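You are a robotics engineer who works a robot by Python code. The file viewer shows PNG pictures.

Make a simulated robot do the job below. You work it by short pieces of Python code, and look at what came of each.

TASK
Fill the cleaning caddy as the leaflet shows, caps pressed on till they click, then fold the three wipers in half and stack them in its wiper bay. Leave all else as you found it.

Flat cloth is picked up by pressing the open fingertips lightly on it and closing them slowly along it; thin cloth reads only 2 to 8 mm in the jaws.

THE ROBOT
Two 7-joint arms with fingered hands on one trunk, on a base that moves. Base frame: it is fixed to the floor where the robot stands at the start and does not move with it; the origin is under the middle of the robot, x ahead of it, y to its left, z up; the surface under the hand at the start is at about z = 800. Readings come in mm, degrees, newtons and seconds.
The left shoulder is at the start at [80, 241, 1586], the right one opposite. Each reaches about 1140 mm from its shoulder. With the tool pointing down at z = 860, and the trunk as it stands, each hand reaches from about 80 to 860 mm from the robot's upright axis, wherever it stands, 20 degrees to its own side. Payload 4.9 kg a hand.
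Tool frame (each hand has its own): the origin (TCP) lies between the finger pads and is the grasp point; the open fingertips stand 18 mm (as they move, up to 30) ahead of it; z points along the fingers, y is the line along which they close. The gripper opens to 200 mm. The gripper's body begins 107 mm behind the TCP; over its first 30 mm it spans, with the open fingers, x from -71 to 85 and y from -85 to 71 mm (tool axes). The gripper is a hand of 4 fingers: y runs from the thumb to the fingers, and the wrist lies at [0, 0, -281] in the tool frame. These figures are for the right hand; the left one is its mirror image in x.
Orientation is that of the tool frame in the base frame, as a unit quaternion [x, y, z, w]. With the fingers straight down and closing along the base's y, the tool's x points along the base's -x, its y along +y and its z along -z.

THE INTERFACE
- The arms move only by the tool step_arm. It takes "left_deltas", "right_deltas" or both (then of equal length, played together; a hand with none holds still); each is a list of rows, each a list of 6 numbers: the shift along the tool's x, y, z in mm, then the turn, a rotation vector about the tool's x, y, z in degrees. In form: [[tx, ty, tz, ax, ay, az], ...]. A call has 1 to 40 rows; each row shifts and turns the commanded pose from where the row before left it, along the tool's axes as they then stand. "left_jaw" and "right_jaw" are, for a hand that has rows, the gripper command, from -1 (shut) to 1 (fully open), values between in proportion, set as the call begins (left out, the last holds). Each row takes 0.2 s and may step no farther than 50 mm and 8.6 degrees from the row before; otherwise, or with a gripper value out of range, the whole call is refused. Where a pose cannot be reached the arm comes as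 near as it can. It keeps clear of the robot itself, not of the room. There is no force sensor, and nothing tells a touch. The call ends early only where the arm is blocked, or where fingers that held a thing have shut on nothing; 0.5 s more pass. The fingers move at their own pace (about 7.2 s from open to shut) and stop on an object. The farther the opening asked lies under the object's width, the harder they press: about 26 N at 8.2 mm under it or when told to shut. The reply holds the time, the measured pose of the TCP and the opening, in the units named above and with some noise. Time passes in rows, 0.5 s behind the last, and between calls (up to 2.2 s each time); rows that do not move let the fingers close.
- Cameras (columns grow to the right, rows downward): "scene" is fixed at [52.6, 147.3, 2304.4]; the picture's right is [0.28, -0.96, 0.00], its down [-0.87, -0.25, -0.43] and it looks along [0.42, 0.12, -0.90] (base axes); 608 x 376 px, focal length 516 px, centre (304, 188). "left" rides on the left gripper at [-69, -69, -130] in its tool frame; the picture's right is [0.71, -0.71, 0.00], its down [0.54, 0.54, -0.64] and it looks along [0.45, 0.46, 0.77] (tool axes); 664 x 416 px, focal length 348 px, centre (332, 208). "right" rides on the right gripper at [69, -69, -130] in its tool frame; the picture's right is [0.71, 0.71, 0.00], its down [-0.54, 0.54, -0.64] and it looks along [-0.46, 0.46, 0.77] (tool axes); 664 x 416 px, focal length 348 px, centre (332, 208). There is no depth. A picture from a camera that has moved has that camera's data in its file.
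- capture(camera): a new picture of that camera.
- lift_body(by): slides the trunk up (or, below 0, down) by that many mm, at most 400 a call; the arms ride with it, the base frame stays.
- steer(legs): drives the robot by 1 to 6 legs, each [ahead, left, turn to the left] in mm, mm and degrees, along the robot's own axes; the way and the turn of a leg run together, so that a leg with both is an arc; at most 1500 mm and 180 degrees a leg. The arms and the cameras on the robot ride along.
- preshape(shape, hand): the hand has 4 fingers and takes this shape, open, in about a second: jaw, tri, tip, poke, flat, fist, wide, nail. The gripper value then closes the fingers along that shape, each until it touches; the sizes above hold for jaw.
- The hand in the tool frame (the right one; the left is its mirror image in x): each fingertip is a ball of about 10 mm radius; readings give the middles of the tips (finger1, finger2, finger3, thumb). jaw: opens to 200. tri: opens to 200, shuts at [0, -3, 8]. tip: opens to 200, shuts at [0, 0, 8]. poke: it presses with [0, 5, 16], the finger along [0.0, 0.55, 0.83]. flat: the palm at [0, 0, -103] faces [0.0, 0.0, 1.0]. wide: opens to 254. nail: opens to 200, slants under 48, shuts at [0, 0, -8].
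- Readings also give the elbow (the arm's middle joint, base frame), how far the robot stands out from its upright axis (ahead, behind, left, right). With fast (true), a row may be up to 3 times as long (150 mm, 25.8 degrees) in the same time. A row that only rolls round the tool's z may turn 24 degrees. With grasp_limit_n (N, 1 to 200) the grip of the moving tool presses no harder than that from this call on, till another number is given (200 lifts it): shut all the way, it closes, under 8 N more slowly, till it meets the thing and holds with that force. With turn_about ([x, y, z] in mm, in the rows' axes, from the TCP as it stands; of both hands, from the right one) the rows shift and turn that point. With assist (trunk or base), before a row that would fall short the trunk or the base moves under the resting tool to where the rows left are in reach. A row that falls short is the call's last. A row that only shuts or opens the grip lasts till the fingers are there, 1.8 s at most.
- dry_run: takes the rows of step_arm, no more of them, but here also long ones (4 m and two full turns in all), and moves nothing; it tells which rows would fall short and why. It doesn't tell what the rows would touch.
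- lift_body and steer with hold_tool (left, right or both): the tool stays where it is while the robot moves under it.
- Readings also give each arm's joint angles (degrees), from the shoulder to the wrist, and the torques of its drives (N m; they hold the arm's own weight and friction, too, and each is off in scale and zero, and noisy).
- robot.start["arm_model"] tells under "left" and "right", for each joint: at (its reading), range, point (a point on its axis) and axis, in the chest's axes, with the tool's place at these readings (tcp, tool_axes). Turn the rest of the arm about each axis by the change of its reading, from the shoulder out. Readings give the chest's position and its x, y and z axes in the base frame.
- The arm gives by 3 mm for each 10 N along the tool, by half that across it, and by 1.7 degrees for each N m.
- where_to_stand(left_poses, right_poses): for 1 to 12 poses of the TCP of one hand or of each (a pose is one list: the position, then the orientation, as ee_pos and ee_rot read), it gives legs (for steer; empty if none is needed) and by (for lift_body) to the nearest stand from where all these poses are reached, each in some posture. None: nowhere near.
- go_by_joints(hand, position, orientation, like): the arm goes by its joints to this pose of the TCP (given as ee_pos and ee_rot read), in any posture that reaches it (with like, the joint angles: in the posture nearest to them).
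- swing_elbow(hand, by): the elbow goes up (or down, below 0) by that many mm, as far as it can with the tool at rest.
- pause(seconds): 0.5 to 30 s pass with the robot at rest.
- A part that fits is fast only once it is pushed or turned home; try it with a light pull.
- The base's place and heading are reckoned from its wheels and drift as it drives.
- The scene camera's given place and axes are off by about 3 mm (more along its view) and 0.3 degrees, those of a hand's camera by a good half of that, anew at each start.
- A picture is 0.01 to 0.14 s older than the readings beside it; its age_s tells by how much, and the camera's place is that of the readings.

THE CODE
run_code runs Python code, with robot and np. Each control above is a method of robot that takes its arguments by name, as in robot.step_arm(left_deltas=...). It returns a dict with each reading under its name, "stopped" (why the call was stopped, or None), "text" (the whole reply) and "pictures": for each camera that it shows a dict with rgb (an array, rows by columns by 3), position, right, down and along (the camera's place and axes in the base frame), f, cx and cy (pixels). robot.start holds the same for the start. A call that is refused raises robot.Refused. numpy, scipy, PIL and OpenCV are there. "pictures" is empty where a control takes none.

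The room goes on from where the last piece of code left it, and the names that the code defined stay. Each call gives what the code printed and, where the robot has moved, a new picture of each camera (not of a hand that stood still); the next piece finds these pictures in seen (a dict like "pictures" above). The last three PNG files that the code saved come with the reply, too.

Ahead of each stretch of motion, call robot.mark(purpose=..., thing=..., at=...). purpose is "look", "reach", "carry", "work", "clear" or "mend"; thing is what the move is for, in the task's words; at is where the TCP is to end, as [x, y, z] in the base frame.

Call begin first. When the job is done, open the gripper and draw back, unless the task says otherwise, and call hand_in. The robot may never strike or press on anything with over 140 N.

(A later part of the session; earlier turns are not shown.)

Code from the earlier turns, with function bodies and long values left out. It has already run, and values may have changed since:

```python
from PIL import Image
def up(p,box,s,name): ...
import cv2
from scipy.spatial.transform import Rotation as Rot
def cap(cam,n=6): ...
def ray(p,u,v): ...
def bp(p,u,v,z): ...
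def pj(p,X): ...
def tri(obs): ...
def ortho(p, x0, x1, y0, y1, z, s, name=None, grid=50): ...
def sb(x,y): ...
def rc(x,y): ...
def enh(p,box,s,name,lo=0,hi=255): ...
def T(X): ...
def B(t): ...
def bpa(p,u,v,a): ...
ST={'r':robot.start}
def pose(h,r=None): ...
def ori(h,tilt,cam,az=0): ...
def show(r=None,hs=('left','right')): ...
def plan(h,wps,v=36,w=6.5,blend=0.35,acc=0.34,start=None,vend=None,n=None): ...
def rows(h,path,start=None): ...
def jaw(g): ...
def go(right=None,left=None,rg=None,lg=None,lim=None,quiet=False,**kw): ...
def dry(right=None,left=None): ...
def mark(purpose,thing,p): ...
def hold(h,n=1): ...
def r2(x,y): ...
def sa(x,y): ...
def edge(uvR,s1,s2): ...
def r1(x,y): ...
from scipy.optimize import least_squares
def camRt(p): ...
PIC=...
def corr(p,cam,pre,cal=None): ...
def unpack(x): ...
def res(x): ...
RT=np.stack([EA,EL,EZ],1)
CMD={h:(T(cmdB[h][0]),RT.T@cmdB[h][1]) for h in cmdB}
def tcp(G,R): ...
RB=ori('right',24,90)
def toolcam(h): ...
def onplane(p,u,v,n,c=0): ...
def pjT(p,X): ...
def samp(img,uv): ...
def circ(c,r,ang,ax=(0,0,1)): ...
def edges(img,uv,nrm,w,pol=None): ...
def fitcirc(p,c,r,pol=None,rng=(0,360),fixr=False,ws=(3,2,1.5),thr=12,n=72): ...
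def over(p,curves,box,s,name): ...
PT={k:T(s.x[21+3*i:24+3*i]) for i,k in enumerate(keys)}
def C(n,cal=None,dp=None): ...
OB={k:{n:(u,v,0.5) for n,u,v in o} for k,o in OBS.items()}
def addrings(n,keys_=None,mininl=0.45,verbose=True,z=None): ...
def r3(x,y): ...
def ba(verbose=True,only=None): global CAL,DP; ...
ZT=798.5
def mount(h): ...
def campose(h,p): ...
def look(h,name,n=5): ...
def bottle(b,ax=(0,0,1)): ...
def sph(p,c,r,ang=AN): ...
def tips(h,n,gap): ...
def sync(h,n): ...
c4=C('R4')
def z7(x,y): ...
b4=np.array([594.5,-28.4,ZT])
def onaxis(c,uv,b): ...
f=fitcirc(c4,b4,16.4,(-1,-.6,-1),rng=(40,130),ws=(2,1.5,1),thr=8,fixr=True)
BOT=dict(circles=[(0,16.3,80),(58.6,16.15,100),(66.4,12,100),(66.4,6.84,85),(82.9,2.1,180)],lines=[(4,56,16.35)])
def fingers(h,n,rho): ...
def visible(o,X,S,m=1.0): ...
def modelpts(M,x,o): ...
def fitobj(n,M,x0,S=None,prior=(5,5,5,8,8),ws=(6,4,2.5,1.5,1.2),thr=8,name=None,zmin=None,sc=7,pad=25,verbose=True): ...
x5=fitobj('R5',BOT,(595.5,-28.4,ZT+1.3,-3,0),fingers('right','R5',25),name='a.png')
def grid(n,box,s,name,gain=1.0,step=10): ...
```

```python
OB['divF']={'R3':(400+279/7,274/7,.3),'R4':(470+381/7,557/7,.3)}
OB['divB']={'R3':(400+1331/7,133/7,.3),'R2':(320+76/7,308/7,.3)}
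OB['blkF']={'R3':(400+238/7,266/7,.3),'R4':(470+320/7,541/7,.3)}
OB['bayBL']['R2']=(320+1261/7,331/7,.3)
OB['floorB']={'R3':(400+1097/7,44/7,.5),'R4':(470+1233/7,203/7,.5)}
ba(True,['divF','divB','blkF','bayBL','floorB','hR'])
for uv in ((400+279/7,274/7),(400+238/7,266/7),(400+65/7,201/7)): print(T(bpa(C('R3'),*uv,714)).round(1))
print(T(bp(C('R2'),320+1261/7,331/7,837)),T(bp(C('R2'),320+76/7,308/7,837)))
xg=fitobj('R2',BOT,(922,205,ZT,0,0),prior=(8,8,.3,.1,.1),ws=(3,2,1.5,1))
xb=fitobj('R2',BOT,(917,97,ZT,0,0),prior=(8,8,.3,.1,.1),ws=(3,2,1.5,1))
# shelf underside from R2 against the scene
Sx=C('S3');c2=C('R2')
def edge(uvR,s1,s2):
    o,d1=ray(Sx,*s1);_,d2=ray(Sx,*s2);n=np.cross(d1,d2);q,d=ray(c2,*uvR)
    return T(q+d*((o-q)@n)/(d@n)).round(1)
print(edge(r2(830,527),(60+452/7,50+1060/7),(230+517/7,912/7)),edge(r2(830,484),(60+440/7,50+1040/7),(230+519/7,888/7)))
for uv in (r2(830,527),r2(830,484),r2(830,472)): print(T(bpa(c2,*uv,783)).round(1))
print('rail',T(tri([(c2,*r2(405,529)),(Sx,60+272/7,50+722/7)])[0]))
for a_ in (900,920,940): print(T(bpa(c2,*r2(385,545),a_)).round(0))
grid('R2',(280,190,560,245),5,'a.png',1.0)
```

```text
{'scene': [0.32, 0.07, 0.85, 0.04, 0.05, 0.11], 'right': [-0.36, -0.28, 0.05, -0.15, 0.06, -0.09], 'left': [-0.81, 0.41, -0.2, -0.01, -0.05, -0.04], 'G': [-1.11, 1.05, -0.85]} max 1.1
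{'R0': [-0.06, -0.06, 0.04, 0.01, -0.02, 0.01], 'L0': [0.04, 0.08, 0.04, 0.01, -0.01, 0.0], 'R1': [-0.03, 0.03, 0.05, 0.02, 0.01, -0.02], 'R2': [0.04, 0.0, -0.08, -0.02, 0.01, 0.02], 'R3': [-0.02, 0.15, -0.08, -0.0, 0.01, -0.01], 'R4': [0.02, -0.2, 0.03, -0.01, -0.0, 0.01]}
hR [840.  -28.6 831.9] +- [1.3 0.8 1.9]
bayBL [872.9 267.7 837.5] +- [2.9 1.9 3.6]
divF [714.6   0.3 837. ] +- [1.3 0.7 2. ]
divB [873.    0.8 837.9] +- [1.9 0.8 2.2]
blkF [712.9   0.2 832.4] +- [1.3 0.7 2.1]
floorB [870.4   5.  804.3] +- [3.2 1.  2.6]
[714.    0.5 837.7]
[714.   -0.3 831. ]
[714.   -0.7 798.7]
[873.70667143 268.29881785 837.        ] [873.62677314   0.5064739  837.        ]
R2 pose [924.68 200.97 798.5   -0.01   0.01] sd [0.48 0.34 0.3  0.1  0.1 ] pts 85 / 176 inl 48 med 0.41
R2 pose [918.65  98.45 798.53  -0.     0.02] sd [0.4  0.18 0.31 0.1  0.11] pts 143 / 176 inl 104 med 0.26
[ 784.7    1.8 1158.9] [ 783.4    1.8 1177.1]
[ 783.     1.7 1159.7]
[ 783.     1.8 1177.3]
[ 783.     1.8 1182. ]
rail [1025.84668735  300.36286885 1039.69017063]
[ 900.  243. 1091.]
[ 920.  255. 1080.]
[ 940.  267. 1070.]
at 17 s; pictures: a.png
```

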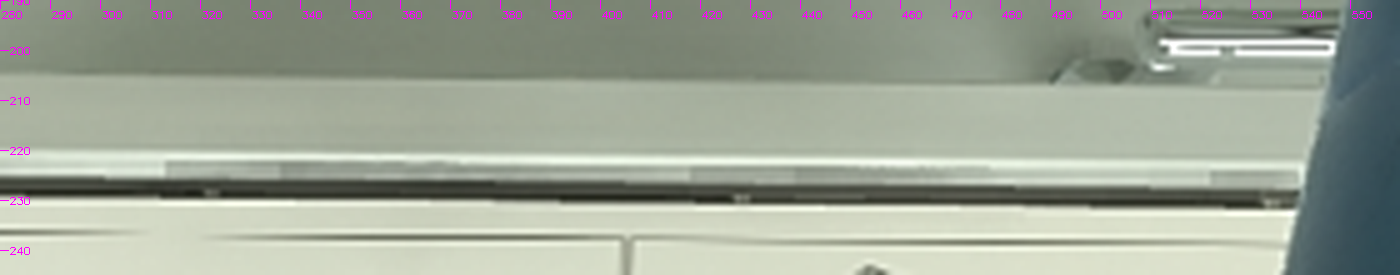

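```python
def inhand(h,n,x):
    q,Q=campose(h,PIC[n][0]); ax=np.array([np.tan(np.radians(x[3])),np.tan(np.radians(x[4])),1]); ax/=np.linalg.norm(ax)
    return Q.T@(x[:3]-q),Q.T@ax
def predict(h,n,IH):
    q,Q=campose(h,PIC[n][0]); b=q+Q@IH[0]; ax=Q@IH[1]
    return np.array([*b,np.degrees(np.arctan2(ax[0],ax[2])),np.degrees(np.arctan2(ax[1],ax[2]))])
def place(IH,base,R,lean=0.0):
    """tool pose that puts the held part's base at base with its axis upright (leaning lean deg toward the robot), nearest to R"""
    ax=R@IH[1]; tg=np.array([-np.sin(np.radians(lean)),0,np.cos(np.radians(lean))]); v=np.cross(ax,tg)
    Q=Rot.from_rotvec(v/max(np.linalg.norm(v),1e-9)*np.arctan2(np.linalg.norm(v),ax@tg)).as_matrix()@R
    return np.array(base,float)-Q@IH[0],Q
def shelfgap(path):
    g=[]
    for p,R in path:
        m=1e9
        for d,rad in ((281,41),(245,42),(211,45)):
            w=p-d*R[:,2]; dv=[max(783-w[0],0),max(-228-w[1],w[1]-262,0),max(1159-w[2],0)]; m=min(m,np.linalg.norm(dv)-rad)
        g.append(m)
    return np.round(g)
def tiltof(R): return round(float(np.degrees(np.arccos(-R[2,2]))),1)
IH=inhand('right','R5',x5)
H=PT['hY']; ZH=831.9
ph,Rh=place(IH,(H[0],H[1],ZH+7),RB,lean=1.8); print(tiltof(Rh))
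p0=CMD['right'][0]
path=plan('right',[(p0+[0,0,58],RB,24),(ph+[-25,14,18],RB),(ph+[0,0,8],Rh,20),(ph,Rh,12)])
print(shelfgap(path)); dry(right=path)
mark('carry','yellow bottle',ph)
go(right=path)
c=look('right','R6')
x6=fitobj('R6',BOT,predict('right','R6',IH),fingers('right','R6',25),name='a.png',pad=50,sc=5); print('pred',predict('right','R6',IH).round(2))
addrings('R6')
```

```text
22.1
[252. 247. 241. 224. 194. 164. 135. 105.  77.  50.  27.  13.  11.  11.]
every row is in reach
right fingertips at the last pose, as now bent (base frame): [[758.0, 427.0, 893.0], [778.0, 402.0, 893.0], [755.0, 382.0, 880.0], [733.0, 408.0, 880.0]]
clock 20.9 stopped None chest z 1305.8
right: p [ 837.1 -174.   894. ] zax [ 0.379  0.001 -0.925] gap 30.4 wrist [ 731. -174. 1154.] elbow [ 432. -468. 1148.] q [38.1, 69.0, -86.4, 90.0, 51.6, -78.9, 97.1] | err [-0.1 -1.8  1.8] rot [-0.4 -0.1 -0.6]
R6 cam-derived err [ 0.2 -0.4  0.8] [-0.32 -0.16 -0.43]
R6 pose [ 841.69 -173.42  839.41   -2.68    0.02] sd [0.19 0.22 0.46 0.16 0.19] pts 128 / 176 inl 112 med 0.18
pred [ 841.   -173.76  839.71   -1.96    0.33]
hG R6 [-0.3  0.3  0. ] 22.7 0.79
hP R6 [-0.5  0.1  0. ] 18.6 0.5
at 21 s; pictures: scene, right, a.png
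```

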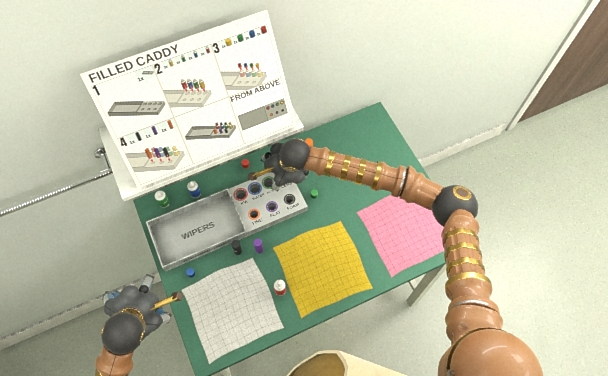

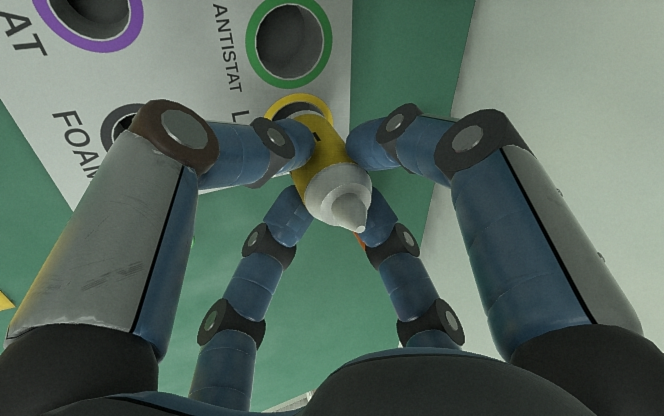

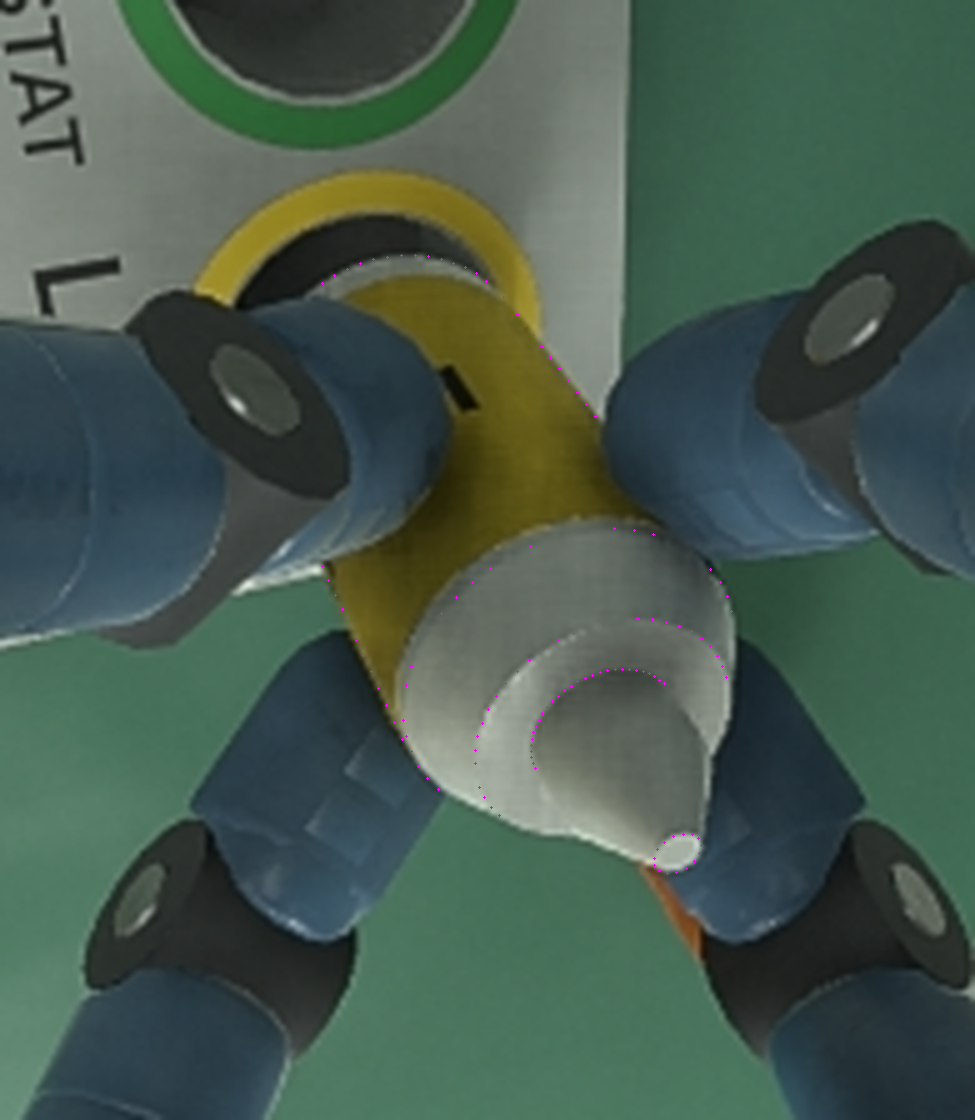

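```python
f=fitcirc(c,PT['hY'],22.5,(0,0,1),rng=(20,160),ws=(3,1.5,1.2)); print(f)
ba(True,['hY','hG','hB','hR','hK','hP','hO'])
c=C('R6')
for z in (802,804,806):
    f=fitcirc(c,(PT['hG'][0],PT['hG'][1],z),17,None,rng=(230,350),ws=(3,2,1.2),thr=3,fixr=True); print(z,f and (f['c'].round(1),f['inl']))
for z in (829,830,831,832):
    f=fitcirc(c,(PT['hG'][0],PT['hG'][1],z),17.2,(1,1,1),rng=(200,380),ws=(2,1.2),thr=5); print('rim',z,f and (f['c'].round(1),f['r'].round(2),f['inl']))
grid('R6',(235,0,345,130),8,'a.png',1.8)
x6=fitobj('R6',BOT,x6,fingers('right','R6',25))
```

```text
{'c': array([ 840.15198301, -172.69070045,  831.9189578 ]), 'r': np.float64(22.979212275391745), 'uv': array([297.54129296, 130.77335031]), 'inl': 0.8611111111111112, 'rms': 0.10511930461420245}
{'scene': [0.35, 0.04, 1.33, 0.03, 0.05, 0.12], 'right': [-0.33, -0.25, -0.03, -0.15, 0.08, -0.09], 'left': [-0.79, 0.44, -0.21, -0.01, -0.05, -0.04], 'G': [-0.95, 0.89, -0.82]} max 1.1
{'R0': [-0.05, -0.07, 0.02, 0.01, -0.02, 0.01], 'L0': [0.04, 0.08, 0.04, 0.01, -0.01, 0.0], 'R1': [-0.03, 0.04, 0.06, 0.02, 0.01, -0.02], 'R2': [0.05, 0.01, -0.11, -0.03, 0.01, 0.03], 'R3': [-0.06, 0.15, -0.08, -0.01, 0.01, -0.01], 'R4': [-0.01, -0.22, 0.06, -0.0, -0.01, 0.01], 'R6': [0.06, 0.01, 0.01, 0.0, -0.01, -0.01]}
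hY [ 840.4 -172.7  832.3] +- [0.9 0.7 1.6]
hG [ 840.1 -124.7  832.3] +- [0.8 0.6 1.6]
hB [839.9 -76.4 832.3] +- [0.8 0.6 1.6]
hR [839.7 -28.4 832.3] +- [0.8 0.6 1.6]
hK [ 760.  -160.8  832.3] +- [0.7 0.6 1.6]
hP [ 759.8 -100.8  832.3] +- [0.7 0.5 1.6]
hO [760.  -40.5 832.3] +- [0.7 0.5 1.6]
802 (array([ 840.9, -125.6,  802. ]), 0.4444444444444444)
804 (array([ 840.3, -124.9,  804. ]), 0.4861111111111111)
806 (array([ 839.8, -124.2,  806. ]), 0.4861111111111111)
rim 829 (array([ 840.9, -125.3,  829. ]), np.float64(17.51), 1.0)
rim 830 (array([ 840.6, -125. ,  830. ]), np.float64(17.42), 1.0)
rim 831 (array([ 840.4, -124.7,  831. ]), np.float64(17.32), 1.0)
rim 832 (array([ 840.1, -124.4,  832. ]), np.float64(17.23), 1.0)
R6 pose [ 841.81 -173.46  839.53   -2.71    0.03] sd [0.19 0.22 0.46 0.16 0.19] pts 128 / 176 inl 112 med 0.18
at 21 s; pictures: a.png
```

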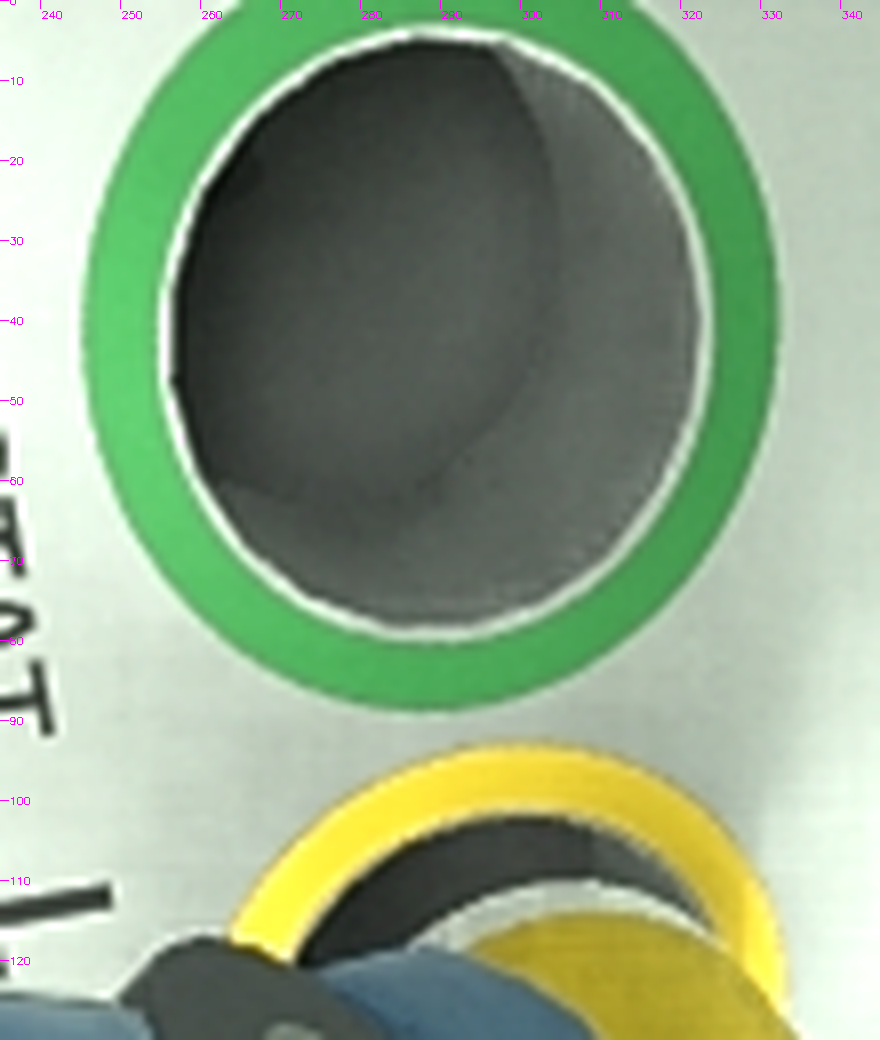

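```python
ZH=832.2; ZF=804.5
sync('right','R6'); IH=inhand('right','R6',x6); H=np.array([840.2,-172.7])
R_=CMD['right'][1]
w1=place(IH,(*H,ZH+3),R_,2.4); w2=place(IH,(*H,ZH-6),R_,2.0); w3=place(IH,(*H,ZF+0.3),R_,0.6)
path=plan('right',[(*w1,3),(*w2,4),(*w3,7)])
print(shelfgap(path),tiltof(w3[1]))
mark('carry','yellow bottle',w3[0])
go(right=path)
c=look('right','R7')
x7=fitobj('R7',BOT,predict('right','R7',IH),fingers('right','R7',25),zmin=ZH+1,name='a.png',pad=50,sc=5); print('pred',predict('right','R7',IH).round(2))
```

```text
[12. 12. 12. 12. 12. 12. 13. 14. 15.] 20.2
clock 23.1 stopped None chest z 1306.6
right: p [ 837.3 -173.3  859.1] zax [ 0.341  0.009 -0.94 ] gap 30.8 wrist [ 742. -176. 1123.] elbow [ 433. -459. 1137.] q [37.0, 67.4, -87.6, 86.1, 52.4, -77.0, 95.0] | err [-0.5 -1.4  0.7] rot [0.2 0.3 0.4]
R7 cam-derived err [-0.2 -0.1 -0.3] [0.19 0.22 0.48]
R7 pose [ 839.13 -172.72  803.86    0.59   -0.5 ] sd [0.48 0.84 0.58 0.5  0.91] pts 101 / 176 inl 91 med 0.14
pred [ 839.84 -172.65  804.45   -0.37   -0.19]
at 23 s; pictures: scene, right, a.png
```

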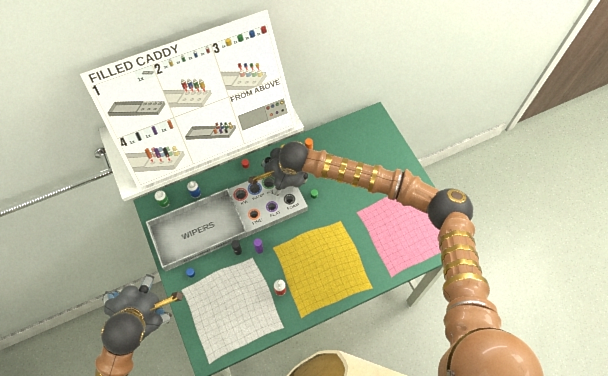

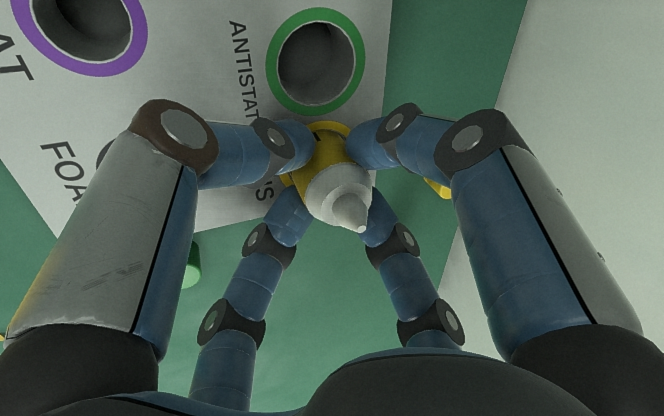

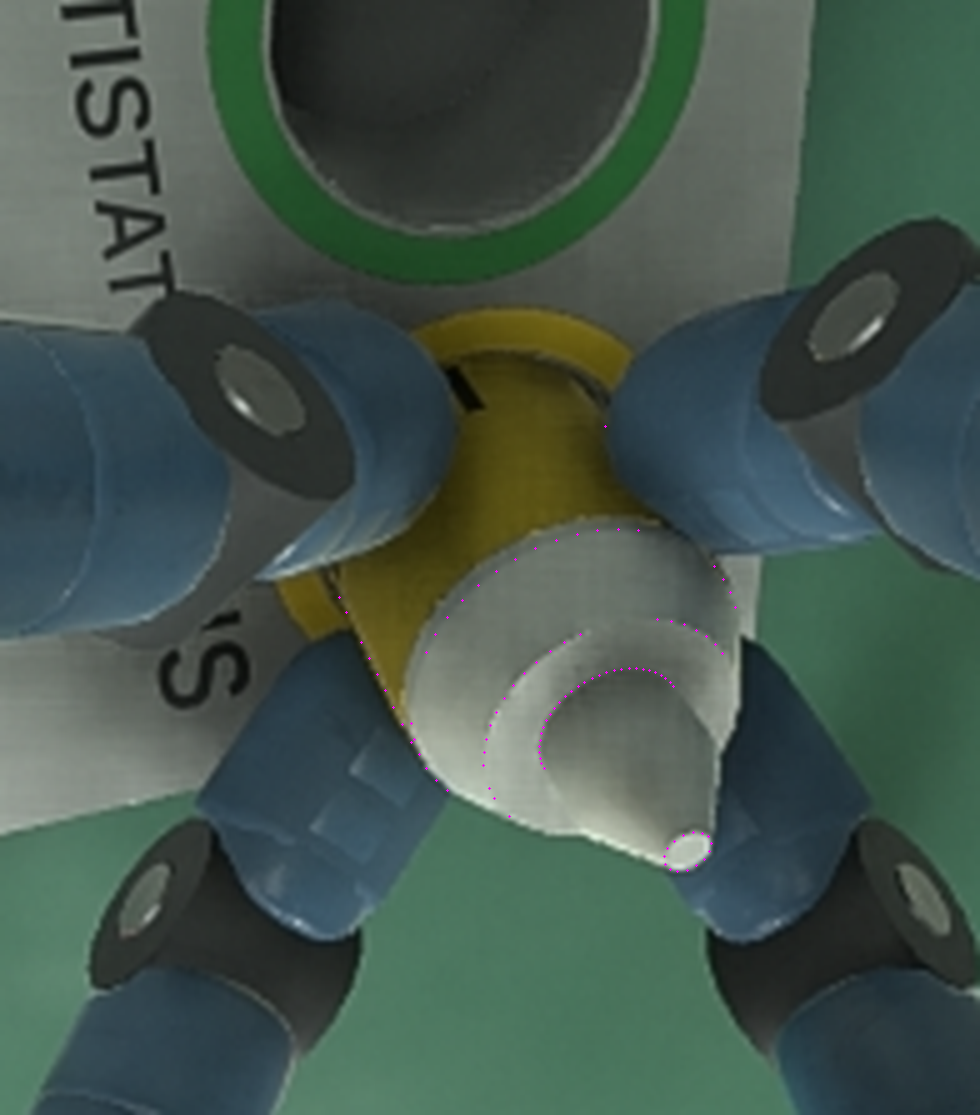

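```python
M_,m_=mount('right'); tc=dict(position=m_,right=M_[:,0],down=M_[:,1],along=M_[:,2],f=348.5,cx=332,cy=208)
for nm,pts_ in (('rho24',[((396,118),(468,137)),((272,132),(181,129)),((251,241),(211,322)),((409,241),(452,320))]),('rho33',[((415,107),(493,123)),((261,125),(163,117)),((243,247),(203,327)),((419,247),(459,326))])):
    print(nm)
    for (a,b),n_,c_ in zip(pts_,([0,1,0],[1,0,0],[0,1,0],[1,0,0]),(-1,1,-1,1)):
        print('  ',onplane(tc,*a,n_,c_*11).round(0),onplane(tc,*b,n_,c_*12).round(0))
def hand_spheres(p,R,rho,h):
    ch=[(rho,8),(0.85*rho+27,-10),(0.55*rho+54,-46),(57,-103)]; out=[]
    for d in ([1,0],[0,1],[-1,0],[0,-1]):
        P_=[np.array([d[0]*a,d[1]*a,z]) for a,z in ch]
        for i,(r0,r1) in enumerate(((10,11.5),(11.5,13),(13,14))):
            for t in np.linspace(0,1,9): out.append((*(P_[i]*(1-t)+P_[i+1]*t),r0*(1-t)+r1*t))
    sx=1 if h=='right' else -1
    out+=[(74*sx,-74,-139,20),(0,0,-150,60)]
    S=np.array(out); S[:,:3]=p+S[:,:3]@R.T; return S
def dbox(S,lo,hi): return (np.linalg.norm(np.maximum(np.maximum(np.array(lo)-S[:,:3],S[:,:3]-np.array(hi)),0),axis=1)-S[:,3]).min()
def dcyl(S,c,r,z1): return (np.hypot(np.maximum(np.hypot(S[:,0]-c[0],S[:,1]-c[1])-r,0),np.maximum(S[:,2]-z1,0))-S[:,3]).min()
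def dbottle(S,c,z0): return min(dcyl(S,c,16.4,z0+59),dcyl(S,c,14.3,z0+63),dcyl(S,c,12,z0+66.5),dcyl(S,c,6.9,z0+76),dcyl(S,c,3,z0+83))
def dcaddy(S): return min(dbox(S,(714,-203,790),(873.5,0,832.2)),dbox(S,(869.5,0,790),(873.5,268,837.5)),dbox(S,(714,0,790),(718,268,837.5)),dbox(S,(714,0,790),(873.5,4,837.5)),dbox(S,(714,264,790),(873.5,268,837.5)))
for a0 in (924.7,918.6):
  for th in (24,26,28,30,32):
    R_=ori('left',th,-90)
    print(a0,th,[(hh,round(dcaddy(hand_spheres(tcp((a0,100,ZT+hh),R_),R_,31,'left'))),int(shelfgap([(tcp((a0,100,ZT+hh),R_),R_)])[0])) for hh in (48,51,54,57,60)])
```

```text
rho24
   [ 45. -11.  -8.] [ 63. -12. -48.]
   [ 11. -42. -15.] [ 12. -67. -49.]
   [-45. -11. -10.] [-60. -12. -48.]
   [ 11.  41. -13.] [ 12.  60. -47.]
rho33
   [ 53. -11. -11.] [ 69. -12. -49.]
   [ 11. -47. -16.] [ 12. -72. -49.]
   [-52. -11. -10.] [-67. -12. -48.]
   [ 11.  49. -11.] [ 12.  65. -48.]
924.7 24 [(48, 2, 7), (51, 5, 4), (54, 7, 1), (57, 10, -2), (60, 13, -5)]
924.7 26 [(48, 1, 12), (51, 3, 9), (54, 6, 6), (57, 8, 3), (60, 11, 0)]
924.7 28 [(48, 0, 16), (51, 2, 13), (54, 5, 10), (57, 7, 7), (60, 10, 4)]
924.7 30 [(48, -1, 21), (51, 1, 18), (54, 4, 15), (57, 6, 12), (60, 9, 9)]
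924.7 32 [(48, -2, 27), (51, 0, 24), (54, 3, 21), (57, 5, 19), (60, 7, 16)]
918.6 24 [(48, -1, 7), (51, 2, 4), (54, 5, 1), (57, 8, -2), (60, 10, -5)]
918.6 26 [(48, -2, 12), (51, 1, 9), (54, 3, 6), (57, 6, 3), (60, 9, 0)]
918.6 28 [(48, -4, 16), (51, -1, 13), (54, 2, 10), (57, 5, 7), (60, 8, 4)]
918.6 30 [(48, -5, 22), (51, -2, 19), (54, 1, 16), (57, 4, 13), (60, 7, 10)]
918.6 32 [(48, -6, 29), (51, -3, 26), (54, -1, 23), (57, 2, 20), (60, 5, 17)]
at 23 s; pictures: none, as the robot has not moved
```

```python
mark('clear','yellow bottle',(516,-150,960))
go(right=hold('right',2),rg=44,quiet=True); print(ST['r']['right_finger_gap'])
p0,Q0=CMD['right']
pr=plan('right',[(p0+[-2,0,30],RB,14),(p0+[-70,0,60],RB),((513,-150,955),RB)])
L38=ori('left',38,-90)
pl=plan('left',[(tcp((860,203,905),L38),L38)],n=len(pr))
print(len(pr),shelfgap(pr),shelfgap(pl)); print([round(dbottle(hand_spheres(p,R,32,'right'),(840.2,-172.7),ZF)) for p,R in pr[:8]])
d=dry(right=pr,left=pl)
if 'every row is in reach' in d['text']:
    mark('reach','green bottle',pl[-1][0])
    go(right=pr,left=pl,lg=44)
    c=look('left','L8')
    xg=fitobj('L8',BOT,(924.7,203,ZT,0,0),fingers('left','L8',32),prior=(8,8,1,.3,.3),name='a.png',pad=50,sc=5)
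```

```text
44.1
14 [ 15.  16.  21.  35.  57.  82. 114. 147. 180. 214. 248. 281. 302. 311.] [250. 237. 216. 195. 174. 153. 134. 116.  99.  83.  70.  61.  56.  54.]
[4, 4, 6, 12, 35, 65, 97, 129]
left hand would fall short: row 4, 5, 6, 7, 8, 9, 10, 11, 12, 13, 14 (row 4: joint 1, 2 at its end (1 is at the shoulder); short by 19.0 mm and 0.0 degrees; another posture of the arm reaches the last pose; with assist the robot looks for a place from which the rows are in reach)
left fingertips at the last pose, as now bent (base frame): [[563.0, 700.0, 919.0], [530.0, 740.0, 919.0], [498.0, 714.0, 887.0], [532.0, 672.0, 886.0]]
right fingertips at the last pose, as now bent (base frame): [[493.0, 235.0, 958.0], [515.0, 210.0, 958.0], [491.0, 190.0, 945.0], [467.0, 216.0, 944.0]]
at 25 s; pictures: scene, right
```

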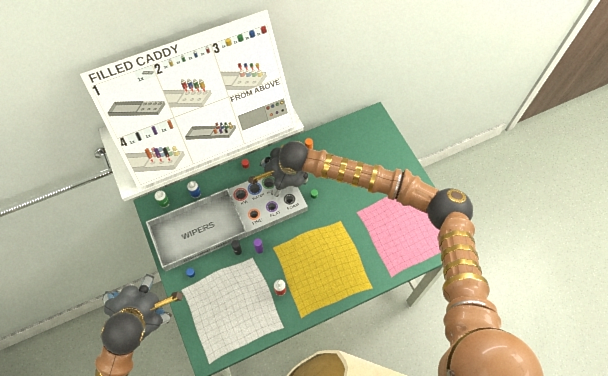

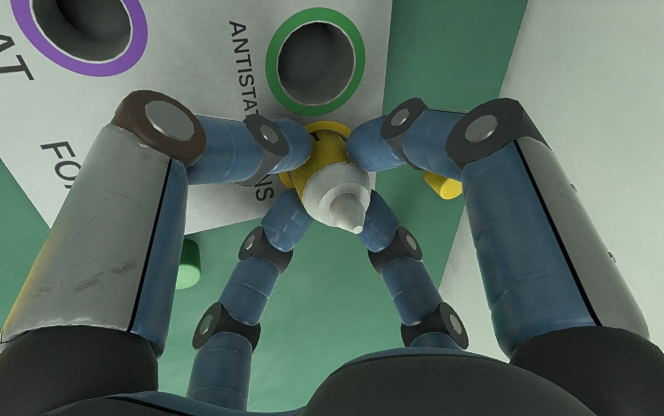

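```python
AM=robot.start['arm_model']
def fk(h,q,r=None):
    r=r or ST['r']; m=AM[h]; R=np.eye(3); t=np.zeros(3); pts_=[]
    for i in range(7):
        P_=np.array(m['point'][i]); pts_.append(R@P_+t)
        Q=Rot.from_rotvec(np.array(m['axis'][i])/np.linalg.norm(m['axis'][i])*np.radians(q[i]-m['at'][i])).as_matrix()
        t=R@(P_-Q@P_)+t; R=R@Q
    Cx=np.array(r['chest axes']).T; c0=np.array(r['chest position'])
    f=lambda X:T(c0+Cx@X)
    return f(R@np.array(m['tcp'])+t),RT.T@Cx@R@np.array(m['tool_axes']).T,[f(x) for x in pts_]
def ik(h,p,R,q0,ez=None):
    lo,hi=np.array(AM[h]['range']).T
    def F(q):
        a,A,P_=fk(h,q); o=[a-p,np.degrees(Rot.from_matrix(A@R.T).as_rotvec())*5,(q-q0)*0.005]
        if ez is not None: o.append([(P_[3][2]-ez)*0.05])
        return np.concatenate(o)
    s=least_squares(F,np.clip(q0,lo+1,hi-1),bounds=(lo,hi)); return s.x,np.linalg.norm(s.fun[:6])
ql=np.array(ST['r']['left_joint angles']); print(fk('left',ql)[0],pose('left')[0])
for G_,th in (((620,320,990),38),((700,280,960),38)):
  R_=ori('left',th,-90)
  for ez in (1000,1080):
    q1,e=ik('left',np.array(G_,float),R_,np.array([60,55,-90,120,40,-95,90.]),ez); print(G_,q1.round(0),e.round(1),fk('left',q1)[2][3].round(0))
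    print('   ',[fk('left',ql+(q1-ql)*t)[0].round(0).tolist() for t in (.2,.4,.5,.6,.8)])
```

```text
[585.49830246 326.11397869 993.01539862] [589.28503873 328.65438249 990.8       ]
(620, 320, 990) [ 81.  46. -85. 138.  33. -95.  82.] 0.0 [ 176.  553. 1000.]
    [[444.0, 236.0, 821.0], [483.0, 74.0, 874.0], [544.0, 41.0, 951.0], [601.0, 47.0, 1029.0], [661.0, 136.0, 1098.0]]
(620, 320, 990) [ 81.  60. -92. 138.  38. -86.  94.] 0.0 [ 184.  613. 1080.]
    [[453.0, 199.0, 829.0], [516.0, 25.0, 929.0], [577.0, -2.0, 1029.0], [625.0, 7.0, 1119.0], [672.0, 94.0, 1160.0]]
(700, 280, 960) [ 68.  46. -82. 126.  29. -91.  84.] 0.0 [ 244.  524. 1000.]
    [[452.0, 235.0, 807.0], [483.0, 56.0, 836.0], [546.0, 8.0, 904.0], [611.0, -1.0, 978.0], [701.0, 77.0, 1053.0]]
(700, 280, 960) [ 69.  60. -91. 126.  34. -83.  96.] 0.0 [ 261.  582. 1080.]
    [[458.0, 194.0, 813.0], [512.0, -4.0, 892.0], [576.0, -49.0, 985.0], [634.0, -54.0, 1072.0], [710.0, 26.0, 1120.0]]
at 25 s; pictures: none, as the robot has not moved
```

```python
mark('clear','yellow bottle',pr[-1][0])
go(right=pr)
pt=np.array([640,320,1000.]); q1,e=ik('left',pt,L38,np.array([78,50,-85,134,32,-92,85.]),1030); print(q1.round(0))
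mark('reach','green bottle',pt)
try:
    r=robot.go_by_joints(hand='left',position=B(pt).tolist(),orientation=Rot.from_matrix(RT@L38).as_quat().tolist(),like=q1.tolist()); ST['r']=r; CMD['left']=(pt,L38); show()
except robot.Refused as ex: print('refused',ex)
```

```text
clock 28.1 stopped None chest z 1305.8
right: p [ 512.5 -153.   956.8] zax [ 0.405  0.001 -0.914] gap 44.1 wrist [ 399. -153. 1214.] elbow [ 348. -559. 1137.] q [55.1, 68.6, -98.4, 144.9, 46.1, -101.1, 128.9] | err [-0.5 -3.   1.8] rot [ 0.   0.1 -0. ]
[ 78.  51. -84. 136.  36. -93.  86.]
refused it found no way there; nothing moved
at 28 s; pictures: scene, right
```

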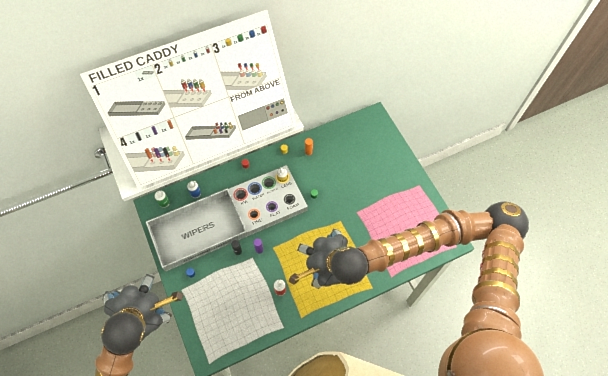

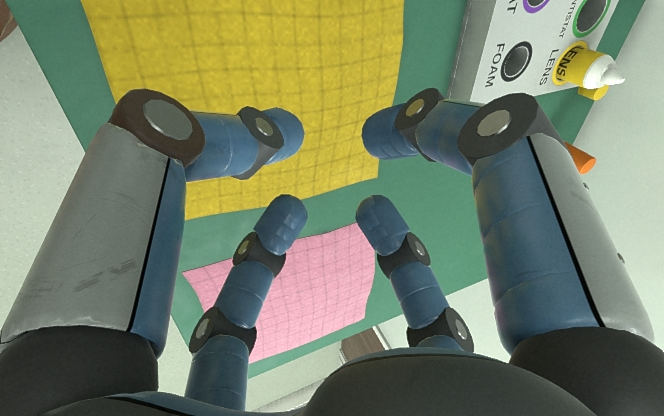

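```python
ql=np.array(ST['r']['left_joint angles']); print(ql)
def dev(qa,qb,h='left'):
    Pq=np.array([fk(h,qa+(qb-qa)*t)[0] for t in np.linspace(0,1,11)]); d=Pq[-1]-Pq[0]; L=np.linalg.norm(d); v=Pq-Pq[0]
    s=np.clip(v@d/max(L*L,1e-6),0,1); return np.linalg.norm(v-s[:,None]*d,axis=1).max().round(0),Pq[:,2].min().round(0),np.linalg.norm(np.diff(Pq,axis=0),axis=1).sum().round(0)
def ikA(j1,p,j2=0):
    def F(x):
        q=np.array([j1,j2,*x[:5]]); a,A,_=fk('left',q); R_=ori('left',x[5],-90,x[6])
        return np.concatenate([a-p,np.degrees(Rot.from_matrix(A@R_.T).as_rotvec())*5,[x[6]*0.05]])
    s=least_squares(F,[-j1+8,132,0,-85,80,55,0]); return np.array([j1,j2,*s.x[:5]]),s.x[5:]
pB=tcp((790,220,930),L38); qB,e=ik('left',pB,L38,np.array([50,50,-75,115,30,-88,85.]),990); print('qB',qB.round(0),e,fk('left',qB)[2][3].round(0))
for j1 in (-100,-60,-30,0,30,50):
    qA,t=ikA(j1,np.array([620,310,975.])); print(j1,qA.round(0),t.round(0),dev(ql,qA),dev(qA,qB))
```

```text
[-102.7  -47.5  100.9  137.8   43.  -105.6   83.6]
qB [ 50.  43. -72. 112.  23. -88.  82.] 5.5513922844939296e-05 [315. 456. 990.]
-100 [-100.    0.  113.  141.   10.  -92.   37.] [50.  0.] (np.float64(21.0), np.float64(975.0), np.float64(70.0)) (np.float64(257.0), np.float64(936.0), np.float64(667.0))
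-60 [-60.   0.  73. 141.  10. -92.  37.] [50. -0.] (np.float64(70.0), np.float64(922.0), np.float64(157.0)) (np.float64(214.0), np.float64(936.0), np.float64(538.0))
-30 [-30.   0.  43. 141.  10. -92.  37.] [50.  0.] (np.float64(135.0), np.float64(872.0), np.float64(296.0)) (np.float64(174.0), np.float64(936.0), np.float64(451.0))
0 [  0.   0.  13. 141.  10. -92.  37.] [50.  0.] (np.float64(194.0), np.float64(830.0), np.float64(437.0)) (np.float64(128.0), np.float64(936.0), np.float64(363.0))
30 [ 30.   0. -17. 141.  10. -92.  37.] [50. -0.] (np.float64(245.0), np.float64(799.0), np.float64(572.0)) (np.float64(77.0), np.float64(936.0), np.float64(272.0))
50 [ 50.   0. -37. 141.  10. -92.  37.] [50.  0.] (np.float64(274.0), np.float64(783.0), np.float64(659.0)) (np.float64(40.0), np.float64(936.0), np.float64(218.0))
at 28 s; pictures: none, as the robot has not moved
```

```python
def gbj(h,q):
    p,R,_=fk(h,q)
    r=robot.go_by_joints(hand=h,position=B(p).tolist(),orientation=Rot.from_matrix(RT@R).as_quat().tolist(),like=list(map(float,q))); ST['r']=r; CMD[h]=(p,R); show(r,(h,))
    return np.array(r[h+'_joint angles'])
qA,_=ikA(-100,np.array([620,310,975.])); qA2,_=ikA(50,np.array([620,310,975.]))
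mark('reach','green bottle',pB)
try:
    q=gbj('left',qA)
    if abs(q[1])<12:
        q=gbj('left',qA2)
        if q[0]>0: q=gbj('left',qB)
except robot.Refused as ex: print('refused',ex)
```

```text
refused it found no way there; nothing moved
at 28 s; pictures: scene
```

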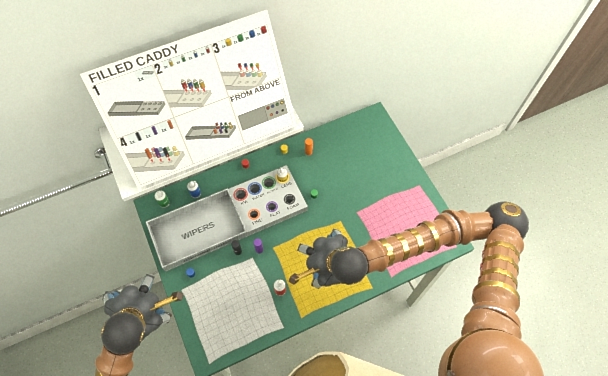

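```python
for p_,th in (((620,310,975),50),((660,330,960),55),((660,400,960),55),((700,330,960),38),((850,330,960),38),((850,450,960),38)):
    R_=ori('left',th,-90); print(p_,th); d=robot.dry_run(left_deltas=rows('left',plan('left',[(p_,R_)]))); print('  ',d['text'].split('\n')[0])
def q7(p,R): return B(p).tolist()+Rot.from_matrix(RT@R).as_quat().tolist()
L30=ori('left',30,-90)
r=robot.where_to_stand(left_poses=[q7(tcp((922,203,856),L30),L30),q7(tcp((840,-125,890),L30),L30)]); print(r['text'])
print(ST['r']['text'])
```

```text
(620, 310, 975) 50
   every row is in reach
(660, 330, 960) 55
   every row is in reach
(660, 400, 960) 55
   every row is in reach
(700, 330, 960) 38
   every row is in reach
(850, 330, 960) 38
   left hand would fall short: row 4, 5, 6, 7, 8, 9, 10 (row 4: joint 1, 2 at its end (1 is at the shoulder); short by 21.0 mm and 1.0 degrees; another posture of the arm reaches the last pose; with assist the robot looks for a place from which the rows are in reach)
(850, 450, 960) 38
   left hand would fall short: row 6, 7, 8, 9 (row 6: joint 1, 2 at its end (1 is at the shoulder); short by 17.0 mm and 0.0 degrees; another posture of the arm reaches the last pose; with assist the robot looks for a place from which the rows are in reach)
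legs: [[75.0, 0.0, 0.0]]
by: 0.0
clock: 28.1
left_ee_pos: [241.7, 629.8, 991.0]
left_ee_rot: [0.042, 0.97, 0.162, 0.179]
left_finger_gap: 55.4
left_shape: jaw
left_fingertips: [[-36.7, -0.4, 7.9], [-0.4, 37.1, 7.6], [37.1, -0.1, 7.6], [0.5, -38.4, 9.1]]
left_joint angles: [-102.7, -47.5, 100.9, 137.8, 43.0, -105.6, 83.6]
left_joint torques: [0.4, -19.39, 11.66, 7.05, -0.64, 0.83, 0.5]
left_elbow: [-207.0, 554.0, 1010.0]
right_ee_pos: [491.4, 211.1, 956.8]
right_ee_rot: [0.722, 0.66, 0.207, 0.009]
right_finger_gap: 44.1
right_shape: jaw
right_fingertips: [[32.3, 0.0, 7.6], [-0.3, 31.5, 8.2], [-31.8, -0.1, 8.0], [-0.3, -32.1, 7.7]]
right_joint angles: [55.1, 68.6, -98.4, 144.9, 46.1, -101.1, 128.9]
right_joint torques: [0.3, 20.35, 12.35, 3.52, -0.49, -0.53, -0.13]
right_elbow: [625.0, -206.0, 1137.0]
right joints allow a turn about the tool's z of: [60.0, -340.0]
trunk travel left (down, up): [-324.0, 516.0]
robot x, y, heading: [1.7, 1.1, 39.6]
stands out: [640.0, 300.0, 650.0, 640.0]
chest position: [3.2, 3.3, 1305.8]
chest axes: [[0.7707, 0.6372, -0.0034], [-0.6372, 0.7707, -0.0005], [0.0023, 0.0025, 1.0]]
at 28 s; pictures: scene
```

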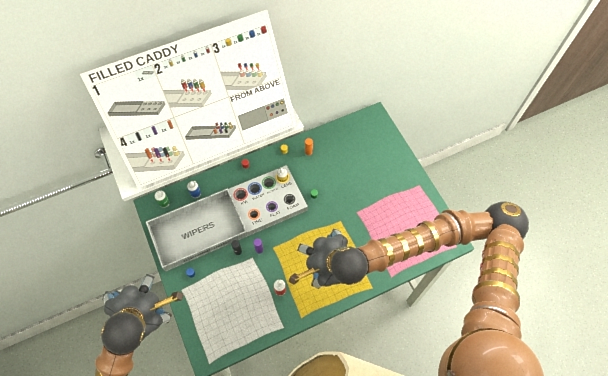

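```python
print([x.round(0) for x in fk('left',qA)[2]])
done=False
for j1,j2 in ((100,10),(80,15),(-80,-4),(-80,-8),(-80,-13),(-80,-20)):
    q_,t=ikA(j1,np.array([620,310,975.]),j2); print(j1,j2,q_.round(0),t.round(0),fk('left',q_)[2][3].round(0))
    try:
        q=gbj('left',q_); done=True; break
    except robot.Refused as ex: print('  refused',ex)
```

```text
[array([  81.,  238., 1417.]), array([  81.,  238., 1306.]), array([  81.,  238., 1172.]), array([122., 248., 859.]), array([234., 272., 936.]), array([ 405.,  310., 1155.]), array([ 459.,  310., 1110.])]
100 10 [100.  10. -92. 141.  12. -90.  48.] [50. -0.] [109. 321. 866.]
  refused it found no way there; nothing moved
80 15 [ 80.  15. -74. 140.  15. -98.  53.] [44.  0.] [143. 356. 877.]
  refused it found no way there; nothing moved
-80 -4 [-80.  -4.  91. 141.  11. -91.  42.] [50.  0.] [116. 277. 860.]
  refused it found no way there; nothing moved
-80 -8 [-80.  -8.  89. 141.  12. -91.  46.] [50.  0.] [111. 306. 863.]
  refused it found no way there; nothing moved
-80 -13 [-80. -13.  87. 141.  13. -89.  51.] [50. -0.] [105. 343. 870.]
clock 29.7 stopped None chest z 1305.2
left: p [619.  309.5 974.8] zax [ 0.766  0.    -0.643] gap 55.4 wrist [ 404.  309. 1155.] elbow [ 141.  621. 1074.] q [-92.6, -60.3, 74.6, 142.1, 19.0, -74.8, 100.6] | err [-1.  -0.5 -0.2] rot [-0.  0.  0.]
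at 30 s; pictures: scene, left
```

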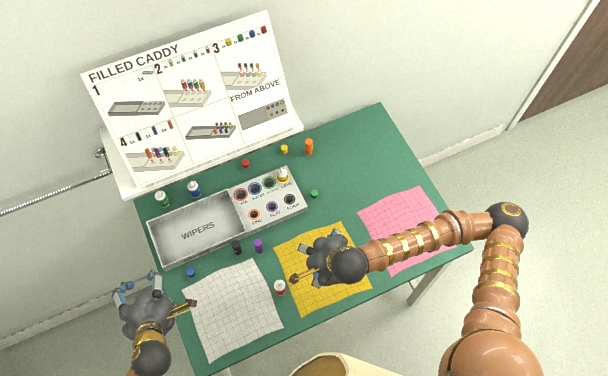

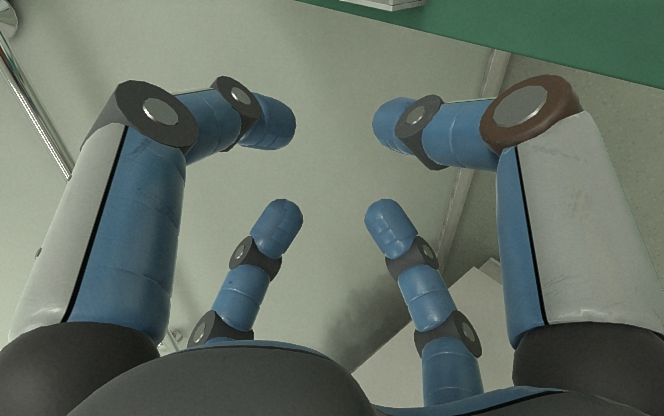

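```python
r=robot.swing_elbow(hand='left',by=-220); ST['r']=r; print(r['text'][:300]); show(r,('left',))
```

```text
clock: 32.9
left_ee_pos: [278.4, 634.6, 976.2]
left_ee_rot: [0.041, 0.906, 0.284, 0.312]
left_finger_gap: 55.4
left_shape: jaw
left_fingertips: [[-36.7, -0.4, 7.9], [-0.4, 37.1, 7.6], [37.1, -0.1, 7.6], [0.5, -38.4, 9.1]]
left_joint angles: [-76.5, -3.5, 87.4, 141.9, 10.5, -91.7, 41.2]
left_joint to
clock 32.9 stopped None chest z 1306.2
left: p [620.5 308.6 976.2] zax [ 0.765 -0.002 -0.644] gap 55.4 wrist [ 406.  309. 1157.] elbow [116. 275. 860.] q [-76.5, -3.5, 87.4, 141.9, 10.5, -91.7, 41.2] | err [ 0.5 -1.4  1.2] rot [-0.1  0.2 -0.1]
at 33 s; pictures: scene
```

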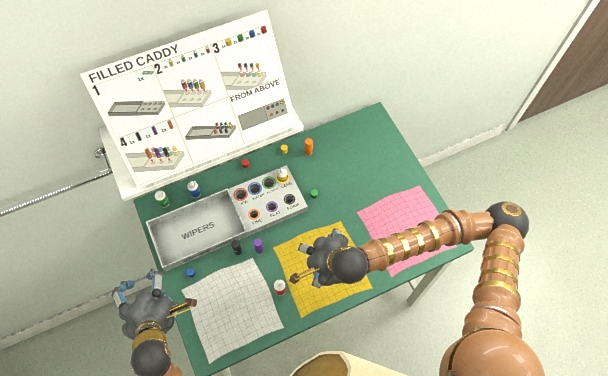

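```python
L50=ori('left',50,-90); pS=tcp((860,203,905),L38)
tests={'direct':[(pS,L38)],'fwd50':[((760,260,950),L50),(pS,L38)],'right first':[((620,240,975),L50),(pS,L38)],'right more':[((640,150,975),L50),(pS,L38)],'down':[((700,280,920),L50),(pS,L38)],'back':[((600,250,985),L50),(pS,L38)]}
for k,w in tests.items():
    for v in (36,12):
        pth=plan('left',w,v=v)
        if len(pth)>40: continue
        d=robot.dry_run(left_deltas=rows('left',pth)); print(k,v,len(pth),'  ',d['text'].split('\n')[0][:200])
ql=np.array(ST['r']['left_joint angles'])
for p_,th in (((620,310,975),50),((700,280,975),50),((790,220,930),38),((760,150,950),38),((760,60,950),38),((700,400,950),38)):
    R_=ori('left',th,-90)
    for ez in (900,980,1060):
        q_,e=ik('left',np.array(p_,float),R_,np.array([50,50,-75,115,30,-88,85.]),ez); print(p_,q_.round(0),dev(ql,q_))
```

```text
direct 36 10    every row is in reach
direct 12 25    every row is in reach
fwd50 36 10    every row is in reach
fwd50 12 25    every row is in reach
right first 36 11    every row is in reach
right first 12 29    every row is in reach
right more 36 13    every row is in reach
right more 12 35    every row is in reach
down 36 10    every row is in reach
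down 12 25    every row is in reach
back 36 12    every row is in reach
back 12 30    every row is in reach
(620, 310, 975) [ 69.  -0. -56. 141.  10. -92.  37.] (np.float64(19.0), np.float64(961.0), np.float64(43.0))
(620, 310, 975) [ 68.  -0. -55. 141.  10. -92.  37.] (np.float64(19.0), np.float64(961.0), np.float64(42.0))
(620, 310, 975) [ 68.  -0. -55. 141.  10. -92.  37.] (np.float64(19.0), np.float64(962.0), np.float64(42.0))
(700, 280, 975) [ 71.  23. -74. 131.  12. -86.  63.] (np.float64(112.0), np.float64(972.0), np.float64(310.0))
(700, 280, 975) [ 76.  43. -90. 131.  18. -80.  84.] (np.float64(261.0), np.float64(975.0), np.float64(597.0))
(700, 280, 975) [ 75.  57. -97. 131.  20. -75.  99.] (np.float64(369.0), np.float64(975.0), np.float64(808.0))
(790, 220, 930) [  8.  22. -12. 111.   2. -94.  50.] (np.float64(70.0), np.float64(915.0), np.float64(268.0))
(790, 220, 930) [ 49.  41. -70. 111.  21. -88.  80.] (np.float64(213.0), np.float64(930.0), np.float64(561.0))
(790, 220, 930) [ 54.  56. -84. 111.  30. -81.  94.] (np.float64(346.0), np.float64(930.0), np.float64(802.0))
(760, 150, 950) [  4.  21. -16. 115.  -2. -99.  57.] (np.float64(59.0), np.float64(924.0), np.float64(266.0))
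(760, 150, 950) [ 43.  41. -70. 115.  18. -95.  87.] (np.float64(183.0), np.float64(950.0), np.float64(543.0))
(760, 150, 950) [ 47.  56. -84. 115.  28. -88. 101.] (np.float64(308.0), np.float64(950.0), np.float64(776.0))
(760, 60, 950) [-13.  23.  -7. 112. -10. -98.  61.] (np.float64(61.0), np.float64(912.0), np.float64(323.0))
(760, 60, 950) [ 30.  41. -66. 112.  13. -98.  91.] (np.float64(148.0), np.float64(950.0), np.float64(543.0))
(760, 60, 950) [ 35.  56. -82. 112.  25. -92. 107.] (np.float64(274.0), np.float64(950.0), np.float64(778.0))
(700, 400, 950) [ 54.  21. -40. 121.  21. -98.  44.] (np.float64(76.0), np.float64(950.0), np.float64(258.0))
(700, 400, 950) [ 79.  42. -77. 121.  34. -86.  66.] (np.float64(239.0), np.float64(950.0), np.float64(582.0))
(700, 400, 950) [ 81.  56. -88. 121.  40. -77.  79.] (np.float64(353.0), np.float64(950.0), np.float64(809.0))
at 33 s; pictures: scene
```

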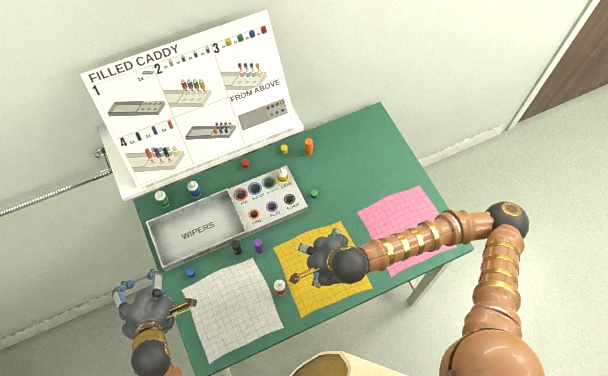

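```python
pl=plan('left',[(pS,L38)],v=30); print(shelfgap(pl))
mark('reach','green bottle',pS)
go(left=pl,lg=44)
c=look('left','L8')
xg=fitobj('L8',BOT,(924.7,203,ZT,0,0),fingers('left','L8',32),prior=(8,8,1,.3,.3),name='a.png',pad=50,sc=5)
```

```text
[278. 260. 231. 201. 172. 144. 117.  92.  70.  59.  54.]
clock 36.3 stopped None chest z 1306.2
left: p [855.5 203.4 911.3] zax [ 0.615  0.004 -0.788] gap 42.9 wrist [ 683.  202. 1133.] elbow [323.  68. 969.] q [-41.8, 38.1, 54.9, 99.1, -20.1, -82.9, 23.5] | err [ 0.4  0.4 -0. ] rot [0.2 0.  0.1]
L8 cam-derived err [-0.6  1.2  1. ] [ 0.12 -0.04  0.23]
L8 pose [932.65 203.42 801.35  -3.19  -2.19] sd [0.65 0.47 1.07 0.34 0.21] pts 125 / 176 inl 96 med 0.26
at 36 s; pictures: scene, left, a.png
```

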